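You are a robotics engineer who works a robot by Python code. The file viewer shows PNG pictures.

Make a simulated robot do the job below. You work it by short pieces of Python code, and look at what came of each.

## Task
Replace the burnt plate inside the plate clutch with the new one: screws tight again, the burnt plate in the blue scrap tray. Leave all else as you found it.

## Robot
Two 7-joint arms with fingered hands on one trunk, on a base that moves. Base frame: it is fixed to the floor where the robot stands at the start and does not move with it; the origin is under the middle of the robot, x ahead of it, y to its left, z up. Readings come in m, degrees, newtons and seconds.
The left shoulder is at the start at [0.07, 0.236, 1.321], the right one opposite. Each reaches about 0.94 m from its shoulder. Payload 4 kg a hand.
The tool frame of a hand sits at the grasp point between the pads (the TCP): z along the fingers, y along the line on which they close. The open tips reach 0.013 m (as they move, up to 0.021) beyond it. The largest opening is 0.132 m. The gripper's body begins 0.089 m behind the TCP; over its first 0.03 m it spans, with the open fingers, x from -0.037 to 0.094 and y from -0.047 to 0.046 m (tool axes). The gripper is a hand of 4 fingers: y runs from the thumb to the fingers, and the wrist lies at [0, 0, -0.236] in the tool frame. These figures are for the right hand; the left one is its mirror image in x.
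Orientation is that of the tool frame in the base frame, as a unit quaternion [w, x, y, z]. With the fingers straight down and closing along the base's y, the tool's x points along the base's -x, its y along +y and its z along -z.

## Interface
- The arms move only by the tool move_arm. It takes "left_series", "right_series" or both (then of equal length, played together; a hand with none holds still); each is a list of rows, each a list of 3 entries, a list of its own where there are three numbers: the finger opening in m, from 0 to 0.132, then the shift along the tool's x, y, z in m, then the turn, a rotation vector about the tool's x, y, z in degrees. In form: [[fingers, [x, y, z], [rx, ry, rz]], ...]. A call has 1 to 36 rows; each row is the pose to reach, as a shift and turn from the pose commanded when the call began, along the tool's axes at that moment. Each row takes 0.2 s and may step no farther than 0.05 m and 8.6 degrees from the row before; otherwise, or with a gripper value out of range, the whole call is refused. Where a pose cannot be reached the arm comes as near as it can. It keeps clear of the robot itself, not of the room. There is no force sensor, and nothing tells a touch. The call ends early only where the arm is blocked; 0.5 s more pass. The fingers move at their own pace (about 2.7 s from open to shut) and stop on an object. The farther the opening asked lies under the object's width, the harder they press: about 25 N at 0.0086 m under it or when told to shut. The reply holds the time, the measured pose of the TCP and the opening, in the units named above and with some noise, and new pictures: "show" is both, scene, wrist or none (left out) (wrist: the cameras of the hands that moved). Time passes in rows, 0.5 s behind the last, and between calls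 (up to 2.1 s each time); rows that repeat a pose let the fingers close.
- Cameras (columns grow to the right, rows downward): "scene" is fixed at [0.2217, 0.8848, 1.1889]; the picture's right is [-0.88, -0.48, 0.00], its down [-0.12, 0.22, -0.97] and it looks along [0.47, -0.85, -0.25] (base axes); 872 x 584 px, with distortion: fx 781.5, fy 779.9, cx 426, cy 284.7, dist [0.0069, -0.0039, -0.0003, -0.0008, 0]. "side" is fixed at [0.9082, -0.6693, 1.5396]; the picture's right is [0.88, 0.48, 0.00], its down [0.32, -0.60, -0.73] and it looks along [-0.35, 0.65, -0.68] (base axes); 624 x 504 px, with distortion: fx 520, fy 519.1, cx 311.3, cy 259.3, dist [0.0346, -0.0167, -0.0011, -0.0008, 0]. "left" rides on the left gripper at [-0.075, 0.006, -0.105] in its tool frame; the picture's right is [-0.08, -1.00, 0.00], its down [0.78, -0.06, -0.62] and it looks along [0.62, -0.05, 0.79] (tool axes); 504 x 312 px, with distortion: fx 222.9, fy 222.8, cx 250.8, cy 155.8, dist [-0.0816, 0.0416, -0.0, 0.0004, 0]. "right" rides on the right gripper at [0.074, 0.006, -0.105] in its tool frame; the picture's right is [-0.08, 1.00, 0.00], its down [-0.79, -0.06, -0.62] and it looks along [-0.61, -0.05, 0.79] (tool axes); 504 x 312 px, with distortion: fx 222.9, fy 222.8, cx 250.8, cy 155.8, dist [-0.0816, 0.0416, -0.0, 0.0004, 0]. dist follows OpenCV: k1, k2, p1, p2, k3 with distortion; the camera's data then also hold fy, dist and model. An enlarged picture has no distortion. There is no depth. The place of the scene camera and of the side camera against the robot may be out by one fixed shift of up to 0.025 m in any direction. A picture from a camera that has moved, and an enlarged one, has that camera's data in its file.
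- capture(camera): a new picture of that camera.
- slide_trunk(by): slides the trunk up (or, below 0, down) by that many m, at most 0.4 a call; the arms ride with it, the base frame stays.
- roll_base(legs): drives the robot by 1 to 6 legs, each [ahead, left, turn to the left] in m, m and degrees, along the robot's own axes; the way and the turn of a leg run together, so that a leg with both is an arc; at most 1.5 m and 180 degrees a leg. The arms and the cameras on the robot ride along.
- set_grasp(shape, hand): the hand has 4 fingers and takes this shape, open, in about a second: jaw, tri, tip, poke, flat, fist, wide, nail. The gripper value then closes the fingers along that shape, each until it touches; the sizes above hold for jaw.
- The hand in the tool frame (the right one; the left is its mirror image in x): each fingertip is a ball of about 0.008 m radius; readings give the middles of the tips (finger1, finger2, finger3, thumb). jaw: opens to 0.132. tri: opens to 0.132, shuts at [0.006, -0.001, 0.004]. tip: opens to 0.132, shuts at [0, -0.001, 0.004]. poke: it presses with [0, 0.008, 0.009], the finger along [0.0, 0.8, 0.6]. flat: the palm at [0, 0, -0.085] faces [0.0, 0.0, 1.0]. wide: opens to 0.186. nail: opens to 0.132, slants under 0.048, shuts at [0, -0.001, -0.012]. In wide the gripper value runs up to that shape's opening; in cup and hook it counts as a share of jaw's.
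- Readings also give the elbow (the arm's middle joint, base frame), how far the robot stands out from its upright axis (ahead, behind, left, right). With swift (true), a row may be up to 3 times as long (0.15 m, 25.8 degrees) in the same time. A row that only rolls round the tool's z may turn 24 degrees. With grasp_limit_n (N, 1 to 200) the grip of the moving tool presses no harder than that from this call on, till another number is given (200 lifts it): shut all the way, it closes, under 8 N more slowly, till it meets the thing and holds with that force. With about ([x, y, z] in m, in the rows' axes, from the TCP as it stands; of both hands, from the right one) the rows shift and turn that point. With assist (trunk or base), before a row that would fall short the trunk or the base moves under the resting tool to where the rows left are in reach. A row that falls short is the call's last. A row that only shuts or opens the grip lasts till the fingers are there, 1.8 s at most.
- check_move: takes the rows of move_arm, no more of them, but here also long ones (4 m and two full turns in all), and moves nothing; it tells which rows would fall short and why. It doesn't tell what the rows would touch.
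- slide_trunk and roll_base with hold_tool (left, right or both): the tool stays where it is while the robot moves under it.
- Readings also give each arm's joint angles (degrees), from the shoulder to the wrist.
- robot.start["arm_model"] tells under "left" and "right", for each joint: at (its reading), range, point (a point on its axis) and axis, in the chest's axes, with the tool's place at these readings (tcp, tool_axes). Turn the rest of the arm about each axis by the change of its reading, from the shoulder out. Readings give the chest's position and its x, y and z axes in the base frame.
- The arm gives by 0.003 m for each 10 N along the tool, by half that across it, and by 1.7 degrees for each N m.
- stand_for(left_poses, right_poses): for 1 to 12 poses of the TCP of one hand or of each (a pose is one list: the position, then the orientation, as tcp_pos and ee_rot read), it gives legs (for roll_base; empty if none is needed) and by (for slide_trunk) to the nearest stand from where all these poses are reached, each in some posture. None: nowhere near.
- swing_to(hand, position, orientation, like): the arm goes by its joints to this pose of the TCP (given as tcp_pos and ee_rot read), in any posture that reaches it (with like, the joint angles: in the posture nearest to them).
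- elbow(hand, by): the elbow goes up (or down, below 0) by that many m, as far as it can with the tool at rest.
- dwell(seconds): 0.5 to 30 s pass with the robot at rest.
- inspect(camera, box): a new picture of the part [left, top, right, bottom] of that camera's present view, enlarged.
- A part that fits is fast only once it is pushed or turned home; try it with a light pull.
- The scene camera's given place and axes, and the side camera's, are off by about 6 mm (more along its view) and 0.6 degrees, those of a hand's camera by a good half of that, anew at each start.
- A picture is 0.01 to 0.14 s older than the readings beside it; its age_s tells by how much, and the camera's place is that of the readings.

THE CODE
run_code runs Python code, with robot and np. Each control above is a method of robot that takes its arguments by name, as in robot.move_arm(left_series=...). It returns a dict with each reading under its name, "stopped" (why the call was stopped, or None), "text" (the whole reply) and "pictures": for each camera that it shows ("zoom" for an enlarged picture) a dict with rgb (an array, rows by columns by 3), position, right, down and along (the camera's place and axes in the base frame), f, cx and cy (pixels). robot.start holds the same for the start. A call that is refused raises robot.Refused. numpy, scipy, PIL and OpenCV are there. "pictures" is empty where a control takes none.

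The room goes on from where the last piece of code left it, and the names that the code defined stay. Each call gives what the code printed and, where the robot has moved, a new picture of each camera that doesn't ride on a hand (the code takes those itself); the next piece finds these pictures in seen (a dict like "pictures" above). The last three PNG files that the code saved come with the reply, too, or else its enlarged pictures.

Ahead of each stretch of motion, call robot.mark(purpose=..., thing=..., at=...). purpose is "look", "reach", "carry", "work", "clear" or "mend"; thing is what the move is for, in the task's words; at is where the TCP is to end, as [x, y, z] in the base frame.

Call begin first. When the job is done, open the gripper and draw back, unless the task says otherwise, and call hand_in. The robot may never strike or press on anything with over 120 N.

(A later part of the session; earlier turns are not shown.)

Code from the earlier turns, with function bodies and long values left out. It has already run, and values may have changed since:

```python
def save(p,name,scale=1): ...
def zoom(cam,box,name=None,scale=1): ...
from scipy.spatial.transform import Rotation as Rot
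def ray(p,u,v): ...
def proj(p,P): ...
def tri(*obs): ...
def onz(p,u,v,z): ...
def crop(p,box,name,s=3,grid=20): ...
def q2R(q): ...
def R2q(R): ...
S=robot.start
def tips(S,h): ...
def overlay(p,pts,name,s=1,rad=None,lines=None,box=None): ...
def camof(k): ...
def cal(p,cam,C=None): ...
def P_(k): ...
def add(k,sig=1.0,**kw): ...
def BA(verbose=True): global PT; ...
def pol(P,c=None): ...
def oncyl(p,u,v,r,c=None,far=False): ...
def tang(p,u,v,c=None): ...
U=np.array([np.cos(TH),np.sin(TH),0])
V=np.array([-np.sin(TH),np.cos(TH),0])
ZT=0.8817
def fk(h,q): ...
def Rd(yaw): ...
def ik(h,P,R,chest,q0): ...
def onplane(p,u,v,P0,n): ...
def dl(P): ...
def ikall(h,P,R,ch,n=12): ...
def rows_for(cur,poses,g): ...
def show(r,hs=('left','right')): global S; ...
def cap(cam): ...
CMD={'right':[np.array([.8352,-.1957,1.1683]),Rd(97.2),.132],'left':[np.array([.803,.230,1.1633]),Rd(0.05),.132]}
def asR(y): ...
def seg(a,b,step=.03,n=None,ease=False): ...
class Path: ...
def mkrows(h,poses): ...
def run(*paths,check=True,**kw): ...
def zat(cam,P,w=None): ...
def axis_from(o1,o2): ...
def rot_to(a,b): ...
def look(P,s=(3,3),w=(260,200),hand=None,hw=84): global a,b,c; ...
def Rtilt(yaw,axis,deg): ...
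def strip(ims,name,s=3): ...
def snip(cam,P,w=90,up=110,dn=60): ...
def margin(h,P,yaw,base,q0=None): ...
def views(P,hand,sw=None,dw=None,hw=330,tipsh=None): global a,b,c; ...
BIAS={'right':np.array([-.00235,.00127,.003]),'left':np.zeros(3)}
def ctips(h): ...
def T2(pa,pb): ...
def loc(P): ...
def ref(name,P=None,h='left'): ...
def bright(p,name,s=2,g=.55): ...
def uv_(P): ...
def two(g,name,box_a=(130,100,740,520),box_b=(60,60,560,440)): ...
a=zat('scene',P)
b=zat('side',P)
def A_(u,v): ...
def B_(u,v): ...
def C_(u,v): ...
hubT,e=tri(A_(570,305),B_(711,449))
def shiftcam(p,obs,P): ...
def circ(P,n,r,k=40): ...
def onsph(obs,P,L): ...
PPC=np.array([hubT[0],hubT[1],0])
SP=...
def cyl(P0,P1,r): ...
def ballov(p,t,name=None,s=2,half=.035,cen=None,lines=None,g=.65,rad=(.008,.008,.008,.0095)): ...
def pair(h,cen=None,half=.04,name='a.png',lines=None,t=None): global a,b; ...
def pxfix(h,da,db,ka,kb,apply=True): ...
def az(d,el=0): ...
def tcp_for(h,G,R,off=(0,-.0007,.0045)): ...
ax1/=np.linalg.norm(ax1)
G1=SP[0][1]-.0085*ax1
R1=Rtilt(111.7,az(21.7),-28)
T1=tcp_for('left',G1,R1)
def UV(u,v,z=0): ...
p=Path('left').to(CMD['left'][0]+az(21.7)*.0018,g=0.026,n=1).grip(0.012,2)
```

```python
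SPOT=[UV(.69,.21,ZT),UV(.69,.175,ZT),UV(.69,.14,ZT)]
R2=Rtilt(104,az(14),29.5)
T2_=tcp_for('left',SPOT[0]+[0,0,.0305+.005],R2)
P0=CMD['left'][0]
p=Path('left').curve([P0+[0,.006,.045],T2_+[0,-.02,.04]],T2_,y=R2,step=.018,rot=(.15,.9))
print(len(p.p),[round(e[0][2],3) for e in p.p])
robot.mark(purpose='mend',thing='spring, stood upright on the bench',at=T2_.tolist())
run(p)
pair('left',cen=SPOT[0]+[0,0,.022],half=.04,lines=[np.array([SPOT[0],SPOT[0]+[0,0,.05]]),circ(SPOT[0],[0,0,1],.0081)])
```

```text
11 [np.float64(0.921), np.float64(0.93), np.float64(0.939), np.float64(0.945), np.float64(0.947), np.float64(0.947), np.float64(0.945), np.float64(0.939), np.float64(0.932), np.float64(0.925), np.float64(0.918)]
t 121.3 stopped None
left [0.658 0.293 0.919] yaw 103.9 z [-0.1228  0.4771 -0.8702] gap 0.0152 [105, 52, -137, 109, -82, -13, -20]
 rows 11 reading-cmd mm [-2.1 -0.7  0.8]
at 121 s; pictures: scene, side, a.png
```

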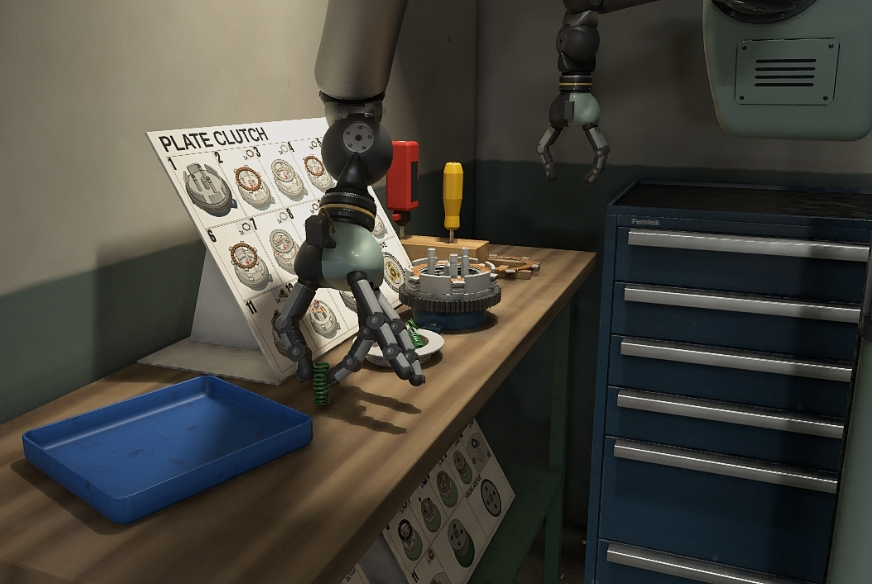

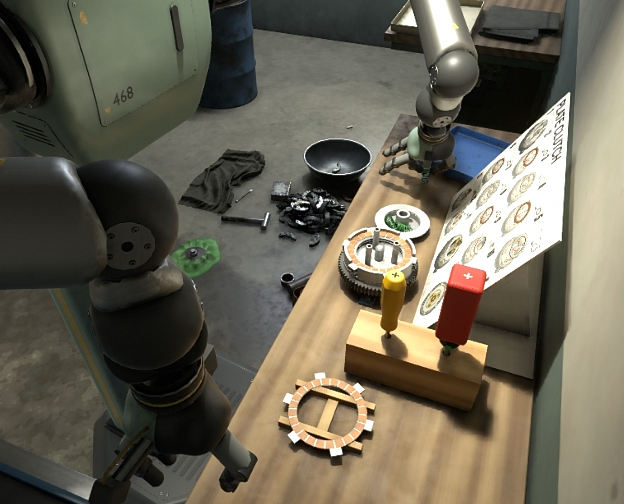

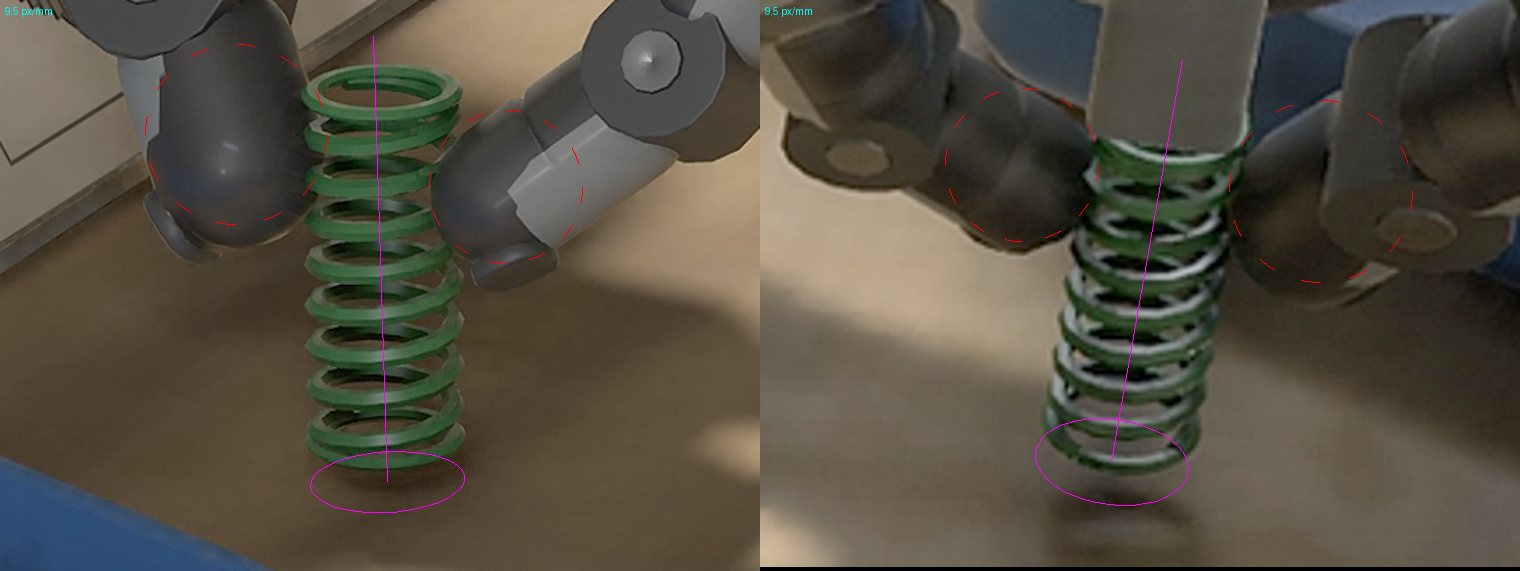

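```python
p=Path('left').by([0,0,-.0046],n=1).wait(1).grip(0.026,2)
P1=p.last[0]
p.to(P1+[0,-.004,.02],n=1).to(P1+[0,-.025,.04],y=Rtilt(112,az(22),22),n=1)
run(p)
pair('left',cen=SPOT[0]+[0,0,.022],half=.04,lines=[circ(SPOT[0],[0,0,1],.0081)])
def sd_cyl(X,P0,P1,r):
    ax=P1-P0;L=np.linalg.norm(ax);ax=ax/L;d=X-(P0+P1)/2;t=d@ax;q=np.linalg.norm(d-np.outer(t,ax),axis=1)-r;t=abs(t)-L/2
    return np.minimum(np.maximum(q,t),0)+np.hypot(np.maximum(q,0),np.maximum(t,0))
def sd_ring(X,C,r0,r1,z0,z1):
    r=np.hypot(X[:,0]-C[0],X[:,1]-C[1]);q=abs(r-(r0+r1)/2)-(r1-r0)/2 if r0>0 else r-r1;t=abs(X[:,2]-(z0+z1)/2)-(z1-z0)/2
    return np.minimum(np.maximum(q,t),0)+np.hypot(np.maximum(q,0),np.maximum(t,0))
def sd_pp(X):
    return np.min([sd_ring(X,PPC,0,.0134,ZT,ZT+.0342),sd_ring(X,PPC,0,.039,ZT-.01,ZT+.0027),sd_ring(X,PPC,.036,.039,ZT,ZT+.0172),sd_ring(X,PPC,.036,.055,ZT+.0145,ZT+.0172)],0)
def fing(G,R,D,sf=46,st=36):
    "spheres of finger & thumb; G mid point of the ball centres, D centre distance"
    out=[]
    for sg,r,s in((1,.008,sf),(-1,.0095,st)):
        s=np.radians(s);c0=np.array([0,sg*D/2,0]);up=np.array([0,sg*np.sin(s),-np.cos(s)]);dor=np.array([0,sg*np.cos(s),np.sin(s)]);up2=np.array([0,sg*np.sin(.35),-np.cos(.35)])
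        pts=[(c0+up*t,r) for t in np.linspace(0,.0205,6)]+[(c0+up*.0205+up2*t,r) for t in(.008,.016,.024)]
        pts+=[(c0+dor*r-up*t*r+np.array([x,0,0]),.001) for t,x in((.78,0),(.6,.0028),(.6,-.0028),(.3,.004),(.3,-.004))]
        out.append((np.array([G+R@q for q,_ in pts]),np.array([q for _,q in pts])))
    return out
ax2=SP[1][1]-SP[1][0];ax2/=np.linalg.norm(ax2)
SP[2]=(np.array([0.6425,0.1236,0.8926]),np.array([0.6672,0.0940,0.8930]))
from scipy.optimize import minimize
res=[]
for flip in(0,180):
  for tilt in(0,15,30,45):
    best=None
    for s in(.003,.005,.007):
      for up in(0,.0015,.003):
        for dyaw in(-20,-10,0,10):
          for roll in(-15,0,15):
            R=Rot.from_rotvec(az(215.3+dyaw)*np.radians(roll)).as_matrix()@Rtilt(35.3+dyaw+flip,az(125.3+dyaw),-tilt)
            n=np.cross(ax2,az(125.3));n*=np.sign(n[2])
            G=SP[1][1]-s*ax2+n*up
            sg=1 if flip==0 else -1
            F=fing(G+R[:,1]*(.0015*sg-.0007),R,.0337+.003)
            cl=min(min((sd_pp(X)-r).min(),(sd_cyl(X,*SP[2],.0081)-r).min()) for X,r in F)
            sc_=cl-abs(dyaw)*.00005-up*.3+s*.1
            if best is None or sc_>best[0]: best=(sc_,cl*1000,s,up,dyaw,roll)
    print(flip,tilt,np.round(best,4),np.round(R[:,2],2))
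```

```text
Traceback (most recent call last):
  File "code88", line 5, in <module>
    run(p)
    ~~~^^^
  File "code21", line 48, in run
    r=robot.move_arm(**a,**kw)
Refused: row 6 steps farther than a row can; nothing moved
at 121 s; pictures: scene, side
```

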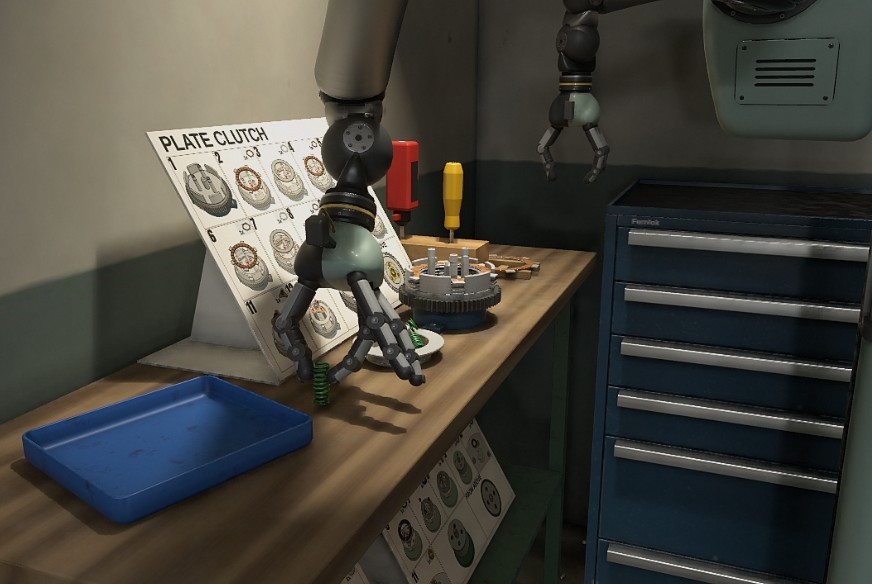

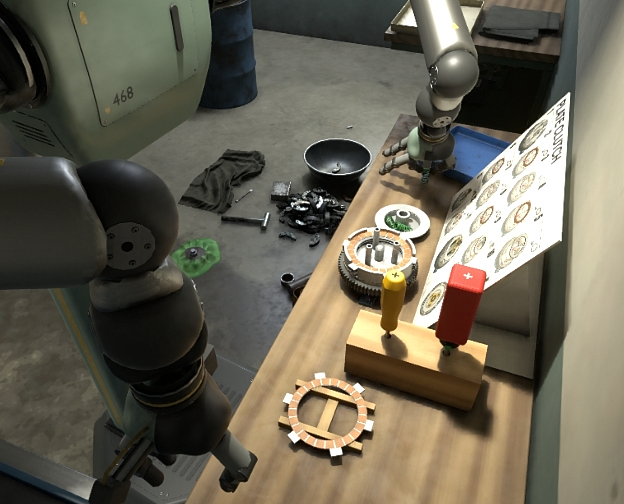

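```python
p=Path('left').by([0,0,-.0046],n=1).wait(1).grip(0.026,2)
P1=p.last[0]
p.to(P1+[0,0,.008],n=1).to(P1+[0,-.006,.026],n=1)
run(p)
pair('left',cen=SPOT[0]+[0,0,.022],half=.04,lines=[circ(SPOT[0],[0,0,1],.0081)])
def sd_cyl(X,P0,P1,r):
    ax=P1-P0;L=np.linalg.norm(ax);ax=ax/L;d=X-(P0+P1)/2;t=d@ax;q=np.linalg.norm(d-np.outer(t,ax),axis=1)-r;t=abs(t)-L/2
    return np.minimum(np.maximum(q,t),0)+np.hypot(np.maximum(q,0),np.maximum(t,0))
def sd_ring(X,C,r0,r1,z0,z1):
    r=np.hypot(X[:,0]-C[0],X[:,1]-C[1]);q=abs(r-(r0+r1)/2)-(r1-r0)/2 if r0>0 else r-r1;t=abs(X[:,2]-(z0+z1)/2)-(z1-z0)/2
    return np.minimum(np.maximum(q,t),0)+np.hypot(np.maximum(q,0),np.maximum(t,0))
def sd_pp(X):
    return np.min([sd_ring(X,PPC,0,.0134,ZT,ZT+.0342),sd_ring(X,PPC,0,.039,ZT-.01,ZT+.0027),sd_ring(X,PPC,.036,.039,ZT,ZT+.0172),sd_ring(X,PPC,.036,.055,ZT+.0145,ZT+.0172)],0)
def fing(G,R,D,sf=46,st=36):
    "spheres of finger & thumb; G mid point of the ball centres, D centre distance"
    out=[]
    for sg,r,s in((1,.008,sf),(-1,.0095,st)):
        s=np.radians(s);c0=np.array([0,sg*D/2,0]);up=np.array([0,sg*np.sin(s),-np.cos(s)]);dor=np.array([0,sg*np.cos(s),np.sin(s)]);up2=np.array([0,sg*np.sin(.35),-np.cos(.35)])
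        pts=[(c0+up*t,r) for t in np.linspace(0,.0205,6)]+[(c0+up*.0205+up2*t,r) for t in(.008,.016,.024)]
        pts+=[(c0+dor*r*.95-up*t*r+np.array([x,0,0]),.001) for t,x in((.72,0),(.55,.0028),(.55,-.0028),(.3,.004),(.3,-.004))]
        out.append((np.array([G+R@q for q,_ in pts]),np.array([q for _,q in pts])))
    return out
ax2=SP[1][1]-SP[1][0];ax2/=np.linalg.norm(ax2)
SP[2]=(np.array([0.6425,0.1236,0.8926]),np.array([0.6672,0.0940,0.8930]))
for flip in(0,180):
  for tilt in(0,15,30,45):
    best=None
    for s in(.003,.005,.007):
      for up in(0,.0015,.003):
        for dyaw in(-20,-10,0,10):
          for roll in(-15,0,15):
            R=Rot.from_rotvec(az(215.3+dyaw)*np.radians(roll)).as_matrix()@Rtilt(35.3+dyaw+flip,az(125.3+dyaw),-tilt)
            n=np.cross(ax2,az(125.3));n*=np.sign(n[2])
            G=SP[1][1]-s*ax2+n*up
            F=fing(G+R[:,1]*(-.0007)-az(125.3)*.001,R,.0337+.004)
            cl=min(min((sd_pp(X)-r).min(),(sd_cyl(X,*SP[2],.0081)-r).min()) for X,r in F)
            sc_=cl-abs(dyaw)*.00005-up*.3+s*.1
            if best is None or sc_>best[0]: best=(sc_,cl*1000,s,up,dyaw,roll,*R[:,2])
    print(flip,tilt,np.round(best,4))
```

```text
t 123.8 stopped None
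left [0.6574 0.2867 0.9416] yaw 103.8 z [-0.1209  0.4759 -0.8711] gap 0.0256 [109, 52, -137, 112, -84, -10, -19]
 rows 6 reading-cmd mm [-2.7 -1.   2. ]
0 0 [-0.0011  0.0386  0.003   0.003  10.      0.      0.      0.     -1.    ]
0 15 [-0.0005  0.5834  0.003   0.003  10.      0.      0.1821  0.184  -0.9659]
0 30 [-0.0002  0.8696  0.003   0.003  10.      0.      0.3517  0.3554 -0.866 ]
0 45 [-0.0001  0.9831  0.003   0.003  10.      0.      0.4974  0.5026 -0.7071]
180 0 [-0.0024 -1.2827  0.003   0.003  10.      0.      0.      0.     -1.    ]
180 15 [-0.0017 -0.5943  0.003   0.003  10.      0.      0.1821  0.184  -0.9659]
180 30 [-0.001   0.0766  0.003   0.003  10.      0.      0.3517  0.3554 -0.866 ]
180 45 [-0.001  -0.3185  0.003   0.0015 10.      0.      0.4974  0.5026 -0.7071]
at 124 s; pictures: scene, side, a.png
```

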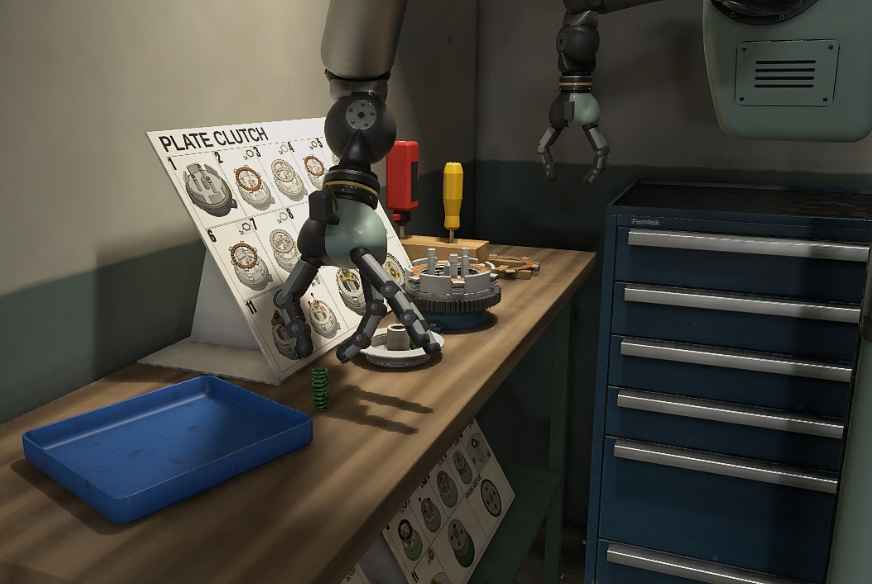

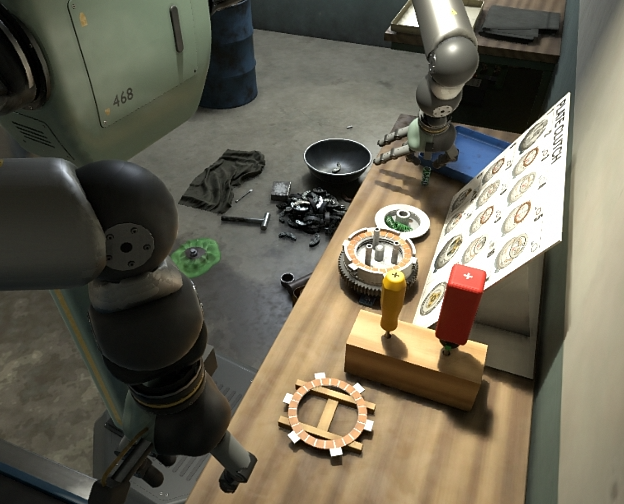

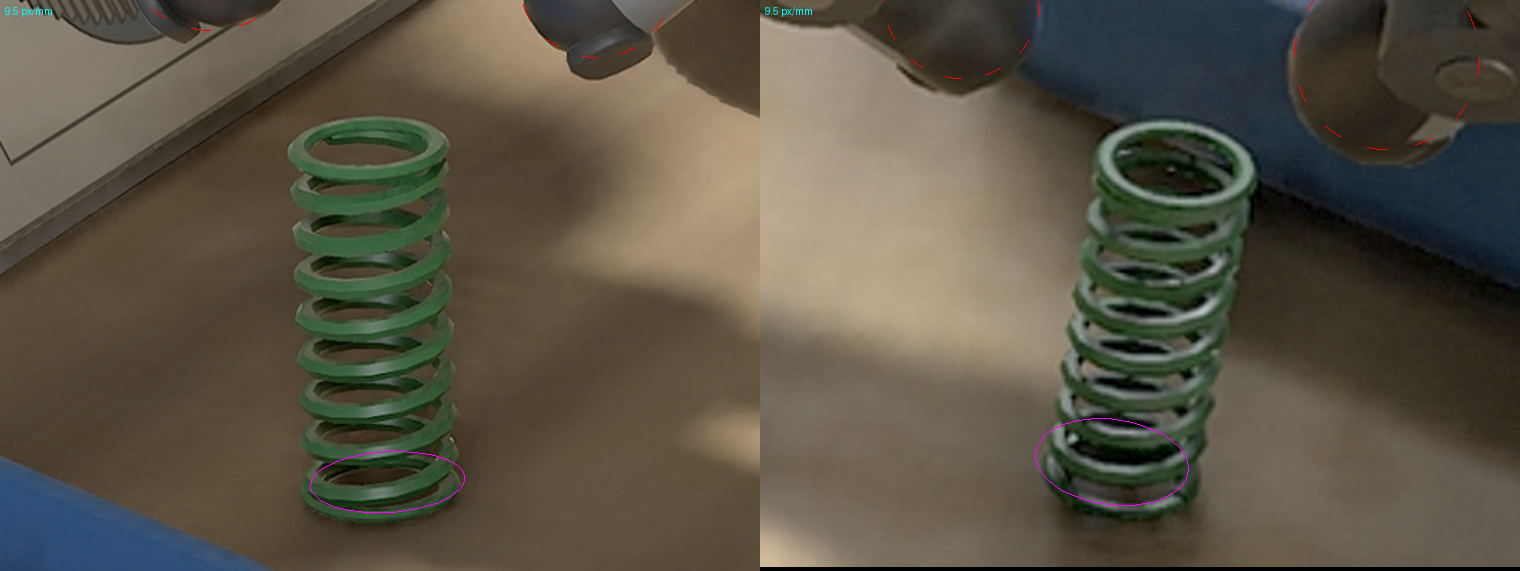

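```python
n2=np.cross(ax2,az(125.3));n2*=np.sign(n2[2])
R3=Rtilt(43,az(133),-25)
G2=SP[1][1]-.0045*ax2+n2*.002
T3=tcp_for('left',G2-az(133)*.0025,R3)
Tpre=T3-R3[:,2]*.010
P0=CMD['left'][0]
p=Path('left').curve([P0+[0,-.05,.035],Tpre-R3[:,2]*.05],Tpre,y=R3,g=0.022,step=.022,rot=(0,.85))
print(len(p.p),[round(float(e[0][2]),3) for e in p.p])
robot.mark(purpose='mend',thing='second toppled spring',at=T3.tolist())
run(p)
pair('left',cen=G2,half=.04,lines=[np.array([G2-az(133)*.02,G2+az(133)*.02])])
c=zat('left',G2,170);ballov(c,ctips('left'),'c.png',half=.05,cen=G2)
```

```text
14 [0.944, 0.949, 0.953, 0.957, 0.959, 0.961, 0.961, 0.96, 0.957, 0.953, 0.946, 0.938, 0.928, 0.92]
t 127.0 stopped None
left [0.6672 0.0878 0.9215] yaw 42.9 z [ 0.3098  0.2894 -0.9057] gap 0.0213 [104, 32, -134, 132, -74, -31, -38]
 rows 14 reading-cmd mm [-4.1  0.1  1.3]
at 127 s; pictures: scene, side, a.png, c.png
```

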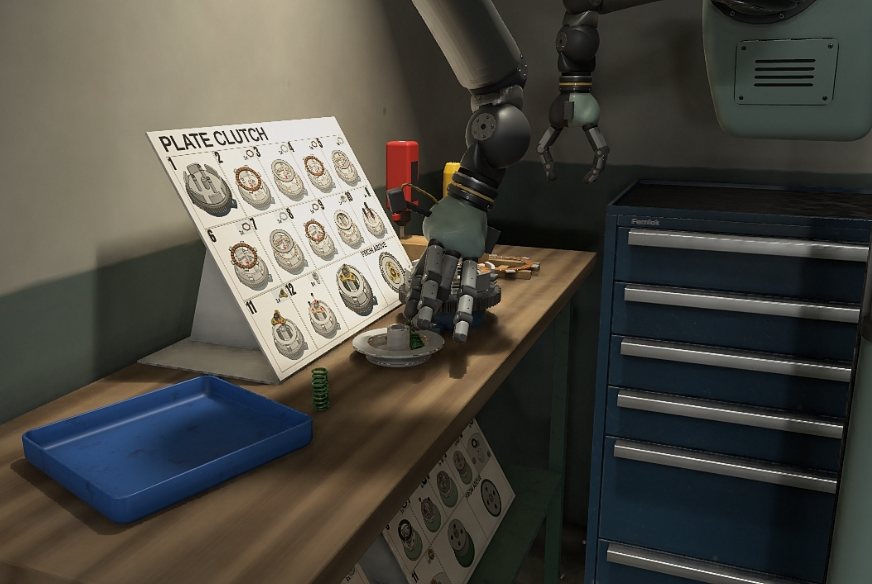

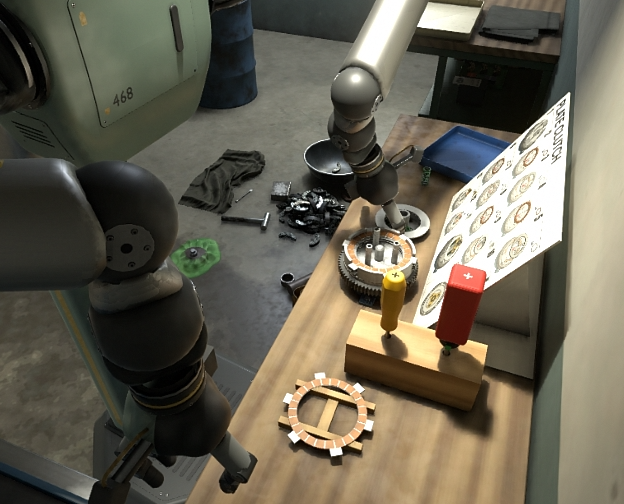

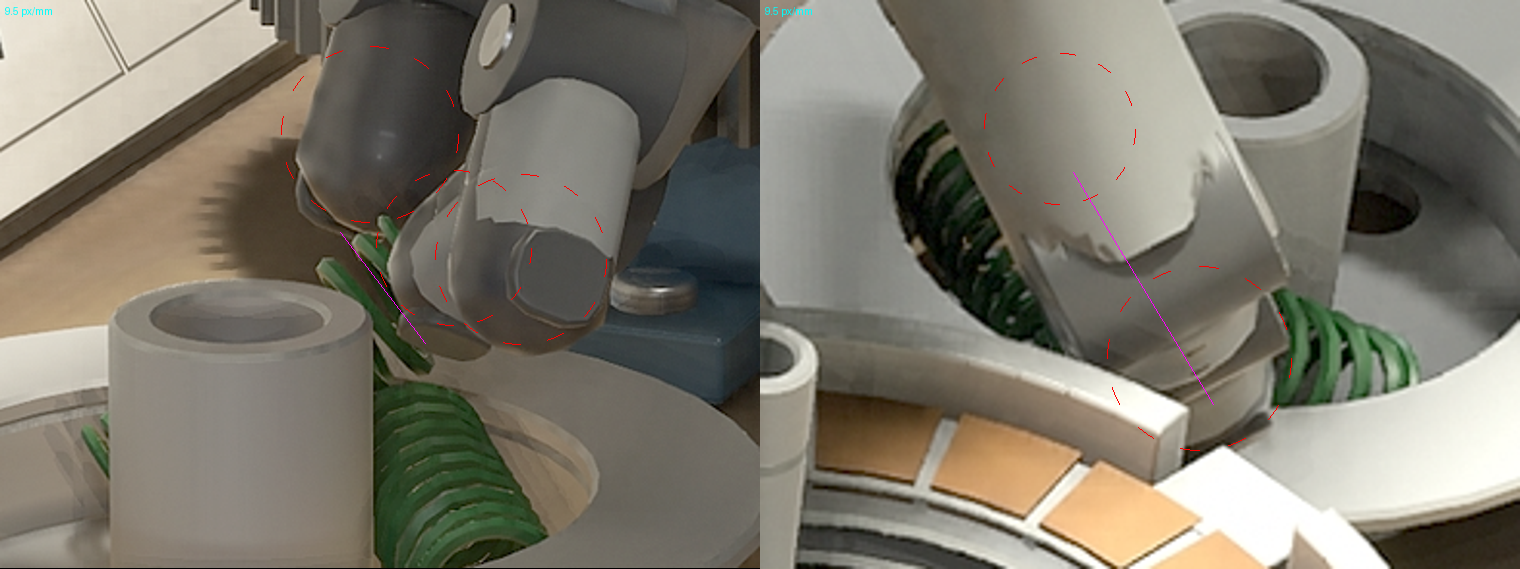

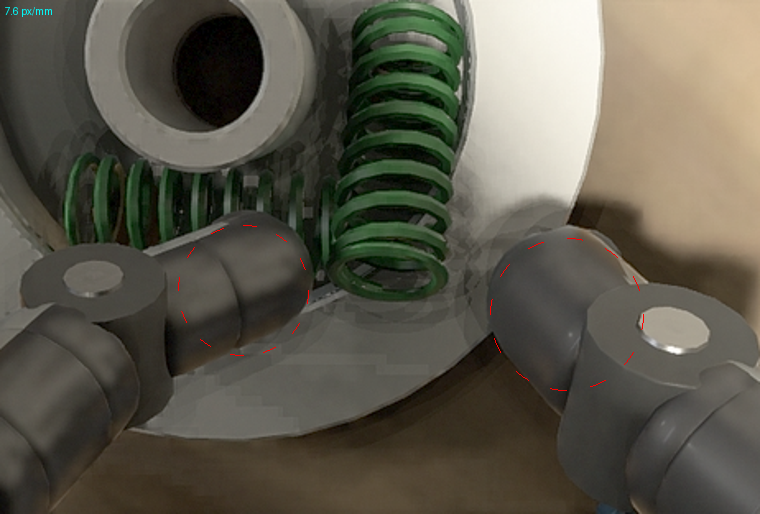

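```python
T3=T3+az(43)*.0016+[0,0,.0003]
p=Path('left').to(T3,n=2).to(T3+az(43)*.001+az(313)*.0005,g=0.0175,n=1).grip(0.012,2)
run(p)
print(S['left_fingertips'])
pair('left',cen=G2,half=.04)
c=zat('left',G2,170);ballov(c,ctips('left'),'c.png',half=.05,cen=G2)
```

```text
t 128.6 stopped None
left [0.6737 0.09   0.9142] yaw 42.9 z [ 0.3106  0.2876 -0.906 ] gap 0.0163 [103, 32, -134, 130, -73, -32, -40]
 rows 5 reading-cmd mm [-2.9 -2.   2.8]
[[-0.0226, 0.0936, -0.0042], [-0.0002, 0.0141, 0.0047], [0.0223, 0.0926, -0.0038], [-0.0003, -0.0179, 0.0033]]
at 129 s; pictures: scene, side, a.png, c.png
```

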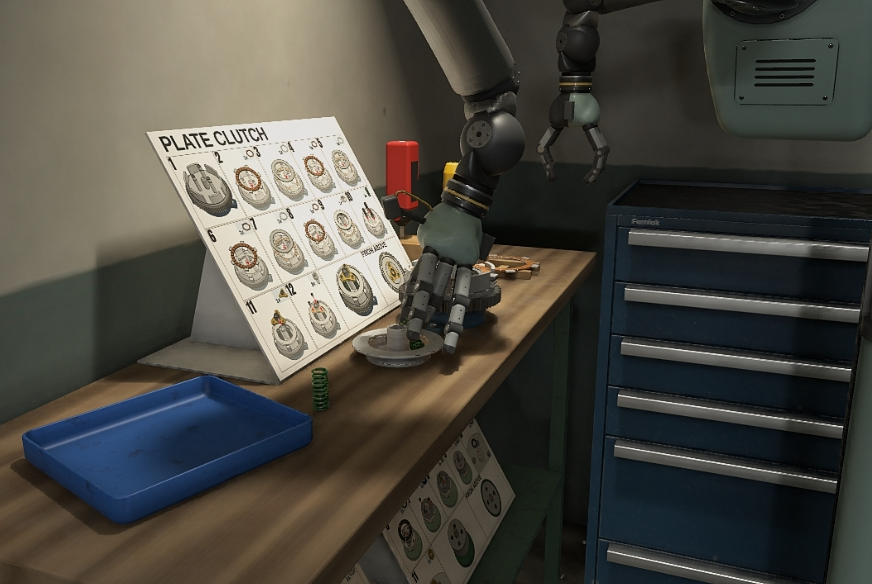

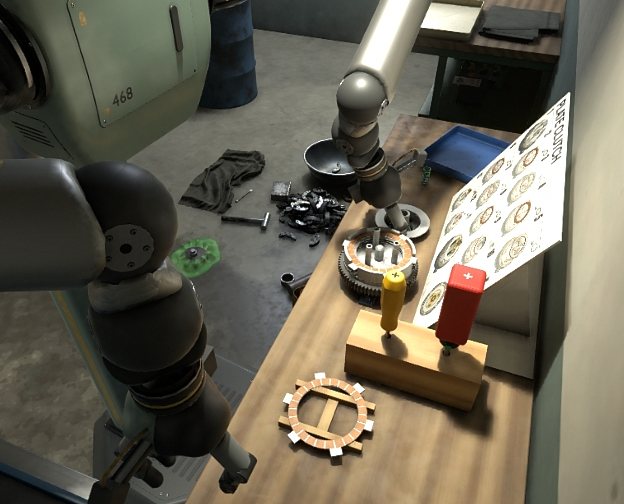

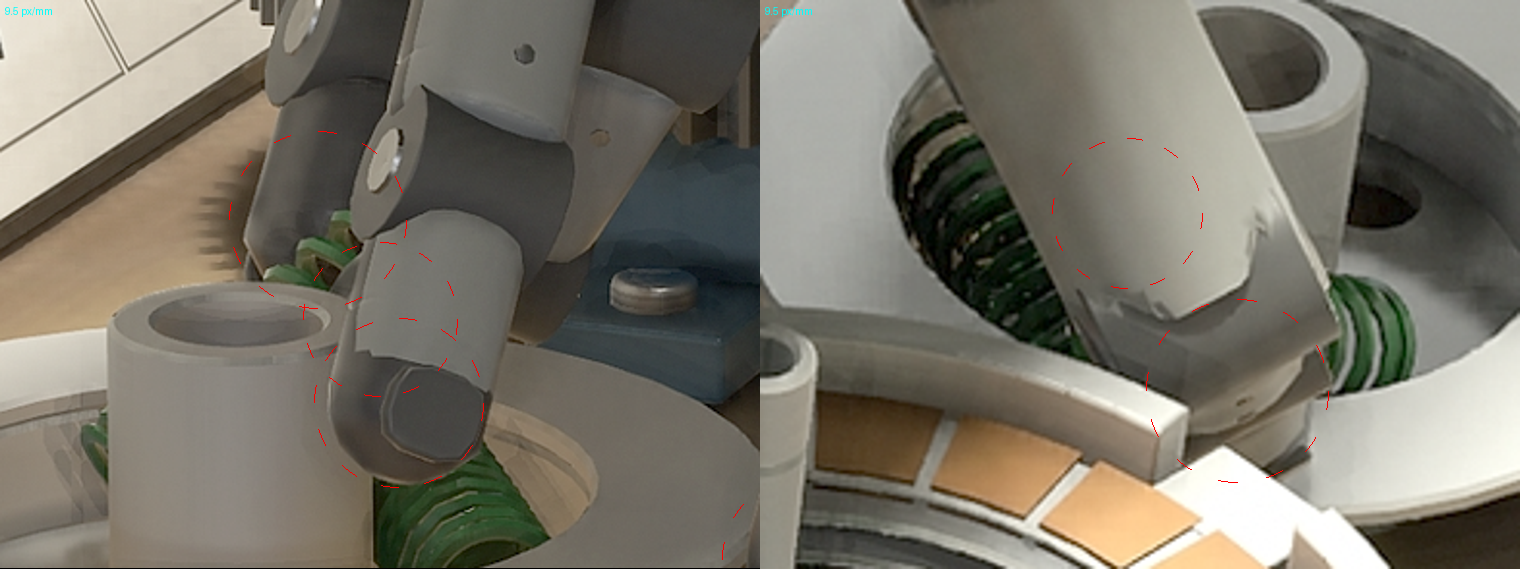

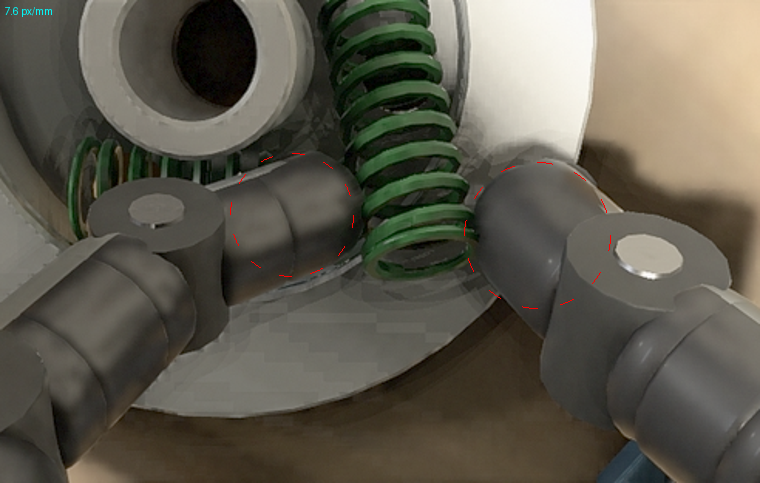

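```python
R4=Rtilt(97,az(7),0)
R4=Rot.from_rotvec(-az(7)*np.radians(39)).as_matrix()@Rd(97)   # wrist leans toward +V
print(R4[:,2], R4@(R3.T@ax2))
SPOT[1]=UV(.69,.172,ZT)
T4=tcp_for('left',SPOT[1]+[0,0,.034+.009],R4)
P0=CMD['left'][0]
p=Path('left').curve([P0+[0,0,.075],T4+[0,-.02,.06]],T4,y=R4,step=.018,rot=(.12,.92))
print(len(p.p),[round(float(e[0][2]),3) for e in p.p])
for e in p.p: print(np.round(e[1][:,2],2),np.round(e[1]@(R3.T@ax2),2))
print(robot.check_move(left_series=mkrows('left',p.p))['text'])
```

```text
[ 0.0767 -0.6246 -0.7771] [-0.1208 -0.0077  0.9926]
16 [0.918, 0.927, 0.938, 0.948, 0.957, 0.963, 0.967, 0.969, 0.969, 0.966, 0.962, 0.955, 0.948, 0.94, 0.932, 0.925]
[ 0.31  0.29 -0.91] [-0.73 -0.52  0.44]
[ 0.31  0.28 -0.91] [-0.73 -0.52  0.45]
[ 0.26  0.22 -0.94] [-0.68 -0.52  0.51]
[ 0.22  0.16 -0.96] [-0.63 -0.52  0.58]
[ 0.18  0.09 -0.98] [-0.58 -0.51  0.64]
[ 0.15  0.02 -0.99] [-0.52 -0.49  0.7 ]
[ 0.12 -0.06 -0.99] [-0.47 -0.46  0.75]
[ 0.09 -0.14 -0.99] [-0.42 -0.42  0.81]
[ 0.07 -0.21 -0.97] [-0.36 -0.38  0.85]
[ 0.06 -0.29 -0.95] [-0.31 -0.33  0.89]
[ 0.05 -0.37 -0.93] [-0.27 -0.27  0.93]
[ 0.05 -0.44 -0.9 ] [-0.22 -0.2   0.95]
[ 0.06 -0.51 -0.86] [-0.18 -0.13  0.97]
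[ 0.07 -0.58 -0.81] [-0.14 -0.06  0.99]
[ 0.08 -0.62 -0.78] [-0.12 -0.01  0.99]
[ 0.08 -0.62 -0.78] [-0.12 -0.01  0.99]
every row is in reach
left fingertips at the last pose, as now bent (base frame): [[0.567, 0.27, 0.916], [0.648, 0.257, 0.924], [0.572, 0.235, 0.945], [0.68, 0.261, 0.925]]
at 129 s; pictures: scene, side
```

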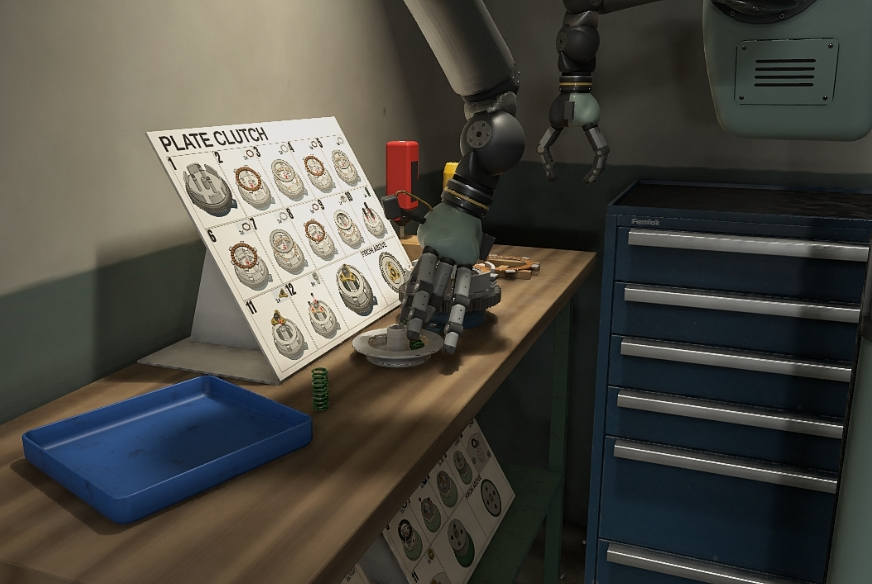

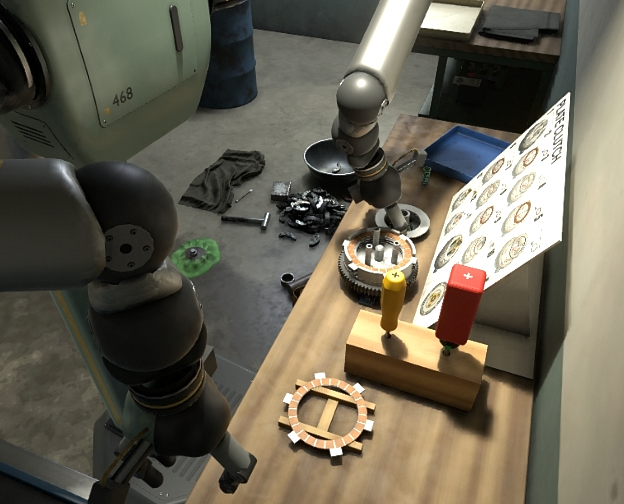

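```python
robot.mark(purpose='mend',thing='second spring, stood upright on the bench',at=T4.tolist())
run(p)
Ls=[np.array([SPOT[1],SPOT[1]+[0,0,.055]]),circ(SPOT[1],[0,0,1],.0081)]
pair('left',cen=SPOT[1]+[0,0,.024],half=.04,lines=Ls)
c=zat('left',SPOT[1]+[0,0,.024],170);ballov(c,ctips('left'),'c.png',half=.05,cen=SPOT[1]+[0,0,.024],lines=Ls)
```

```text
t 132.8 stopped None
left [0.6623 0.2611 0.9274] yaw 96.9 z [ 0.0728 -0.6256 -0.7767] gap 0.0145 [100, 85, -126, 91, -54, 38, -74]
 rows 16 reading-cmd mm [-1.6  0.1  2.1]
at 133 s; pictures: scene, side, a.png, c.png
```

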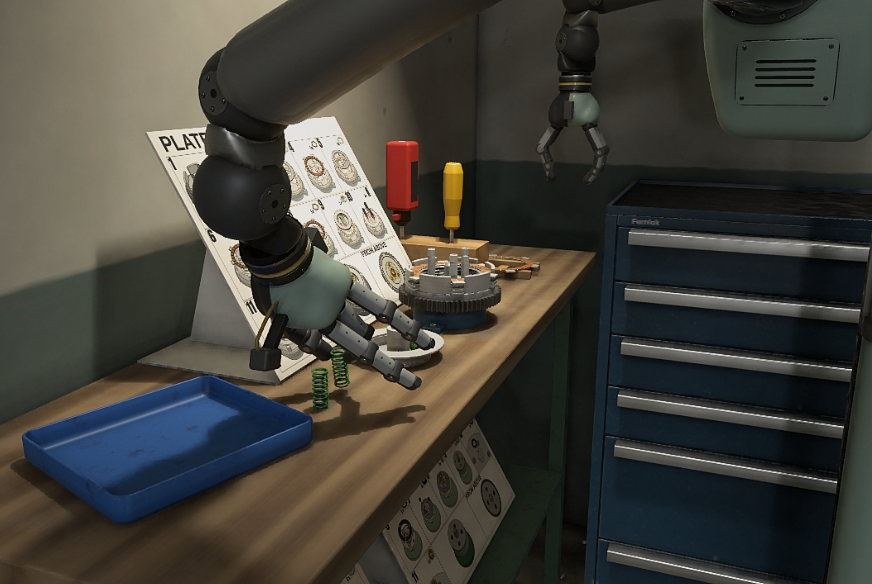

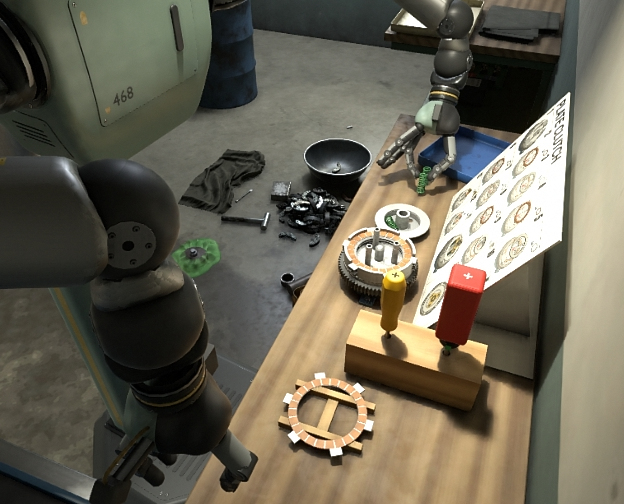

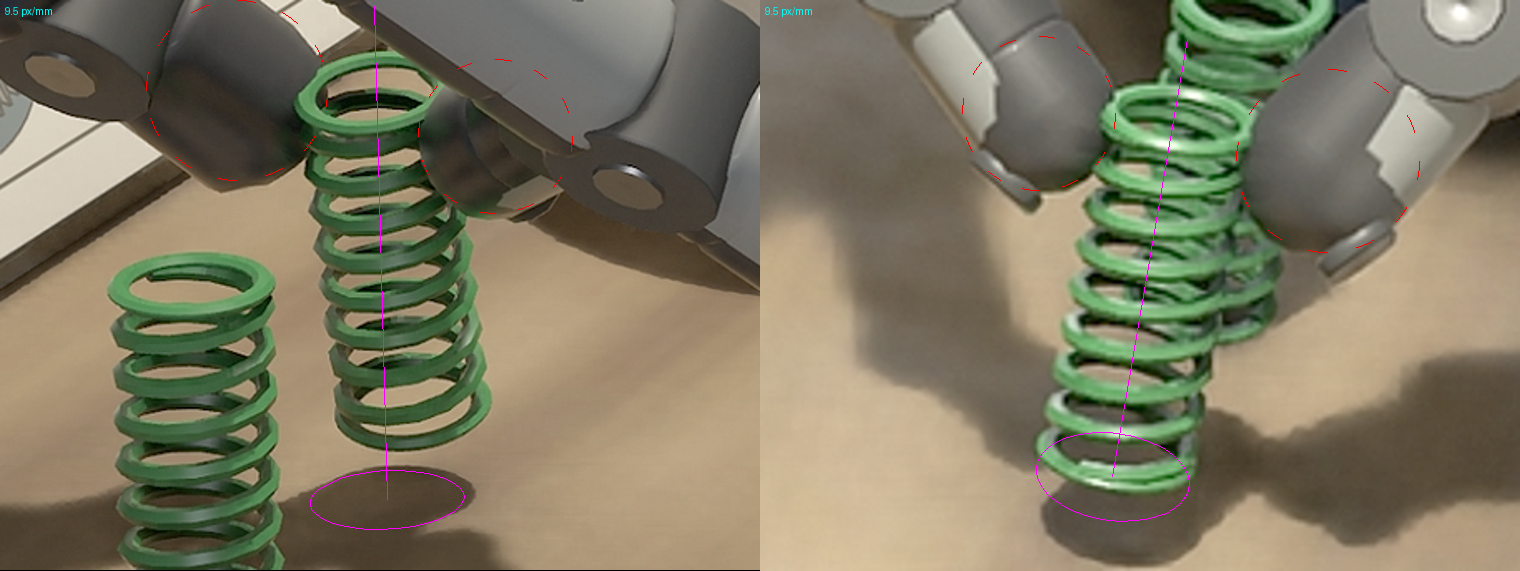

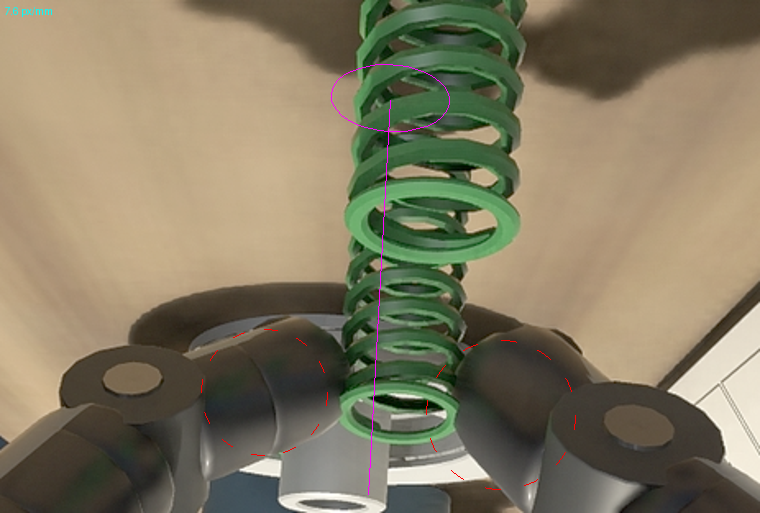

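```python
PB={}
_pair=pair
def boxof(p,cen,half):
    u,v=proj(p,cen)[0];k=p['f']/((cen-p['position'])@p['along']);w=half*k;H,W=p['rgb'].shape[:2]
    box=(int(max(0,u-w)),int(max(0,v-w*.75)),int(min(W,u+w)),int(min(H,v+w*.75)));return box,760/(box[2]-box[0])
def pair(h,cen=None,half=.04,name='a.png',lines=None,t=None):
    tt=ctips(h) if t is None else t
    cen=np.mean([tt[1],tt[3]],0) if cen is None else np.array(cen)
    _pair(h,cen,half,name,lines,t);PB['a']=boxof(a,cen,half);PB['b']=boxof(b,cen,half)
def oa(u,v): bx,s=PB['a'];return (a,u/s+bx[0]-.5,v/s+bx[1]-.5)
def ob(u,v): bx,s=PB['b'];return (b,(u-760)/s+bx[0]-.5,v/s+bx[1]-.5)
def PX(ua,va,ub,vb):
    X,e=tri(oa(ua,va),ob(ub,vb));print(X.round(4),'err',round(e[0]*1000,2));return X
cen=SPOT[1]+[0,0,.024];PB['a']=boxof(a,cen,.04);PB['b']=boxof(b,cen,.04)
tp=PX(375,92,1179,121);bt=PX(413,410,1115,455)
d=tp-bt;print(np.linalg.norm(d),d/np.linalg.norm(d),bt[2]-ZT)
```

```text
[0.6638 0.2561 0.9271] err 0.1
[0.6647 0.2497 0.8892] err 0.17
0.03844711654969892 [-0.0226  0.1679  0.9855] 0.007540852546716215
at 133 s; pictures: none, as the robot has not moved
```

```python
def rot_about(h,rv,pt):
    Q=Rot.from_rotvec(rv).as_matrix();P,R,_=CMD[h];pt=np.array(pt)-BIAS[h];return pt+Q@(P-pt),Q@R
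dn=d/np.linalg.norm(d);rv=np.cross(dn,[0,0,1]);Pn,Rn=rot_about('left',rv,tp-dn*.004)
p=Path('left').to(Pn+[0,0,-.0068],y=Rn,n=2).wait(1).grip(0.026,2)
P1=p.last[0]
p.to(P1+[0,0,.008],n=1).to(P1+[0,-.004,.028],n=1)
run(p)
pair('left',cen=SPOT[1]+[0,0,.022],half=.04,lines=[circ(SPOT[1],[0,0,1],.0081)])
P=PPC+[0,0,.895]
a2=zat('scene',P);b2=zat('side',P)
L=cyl(*SP[2],.0081)+[circ(PPC+[0,0,ZT+.0172],[0,0,1],.036),circ(hubT,[0,0,1],.0134)]
overlay(a2,[],'b.png',1.5,lines=L);overlay(b2,[],'c.png',2,lines=L)
```

```text
t 135.4 stopped None
left [0.6632 0.2562 0.951 ] yaw 97.2 z [ 0.0607 -0.4843 -0.8728] gap 0.0257 [104, 87, -121, 100, -63, 25, -69]
 rows 7 reading-cmd mm [-0.8  0.1  3.9]
at 135 s; pictures: scene, side, a.png, b.png, c.png
```

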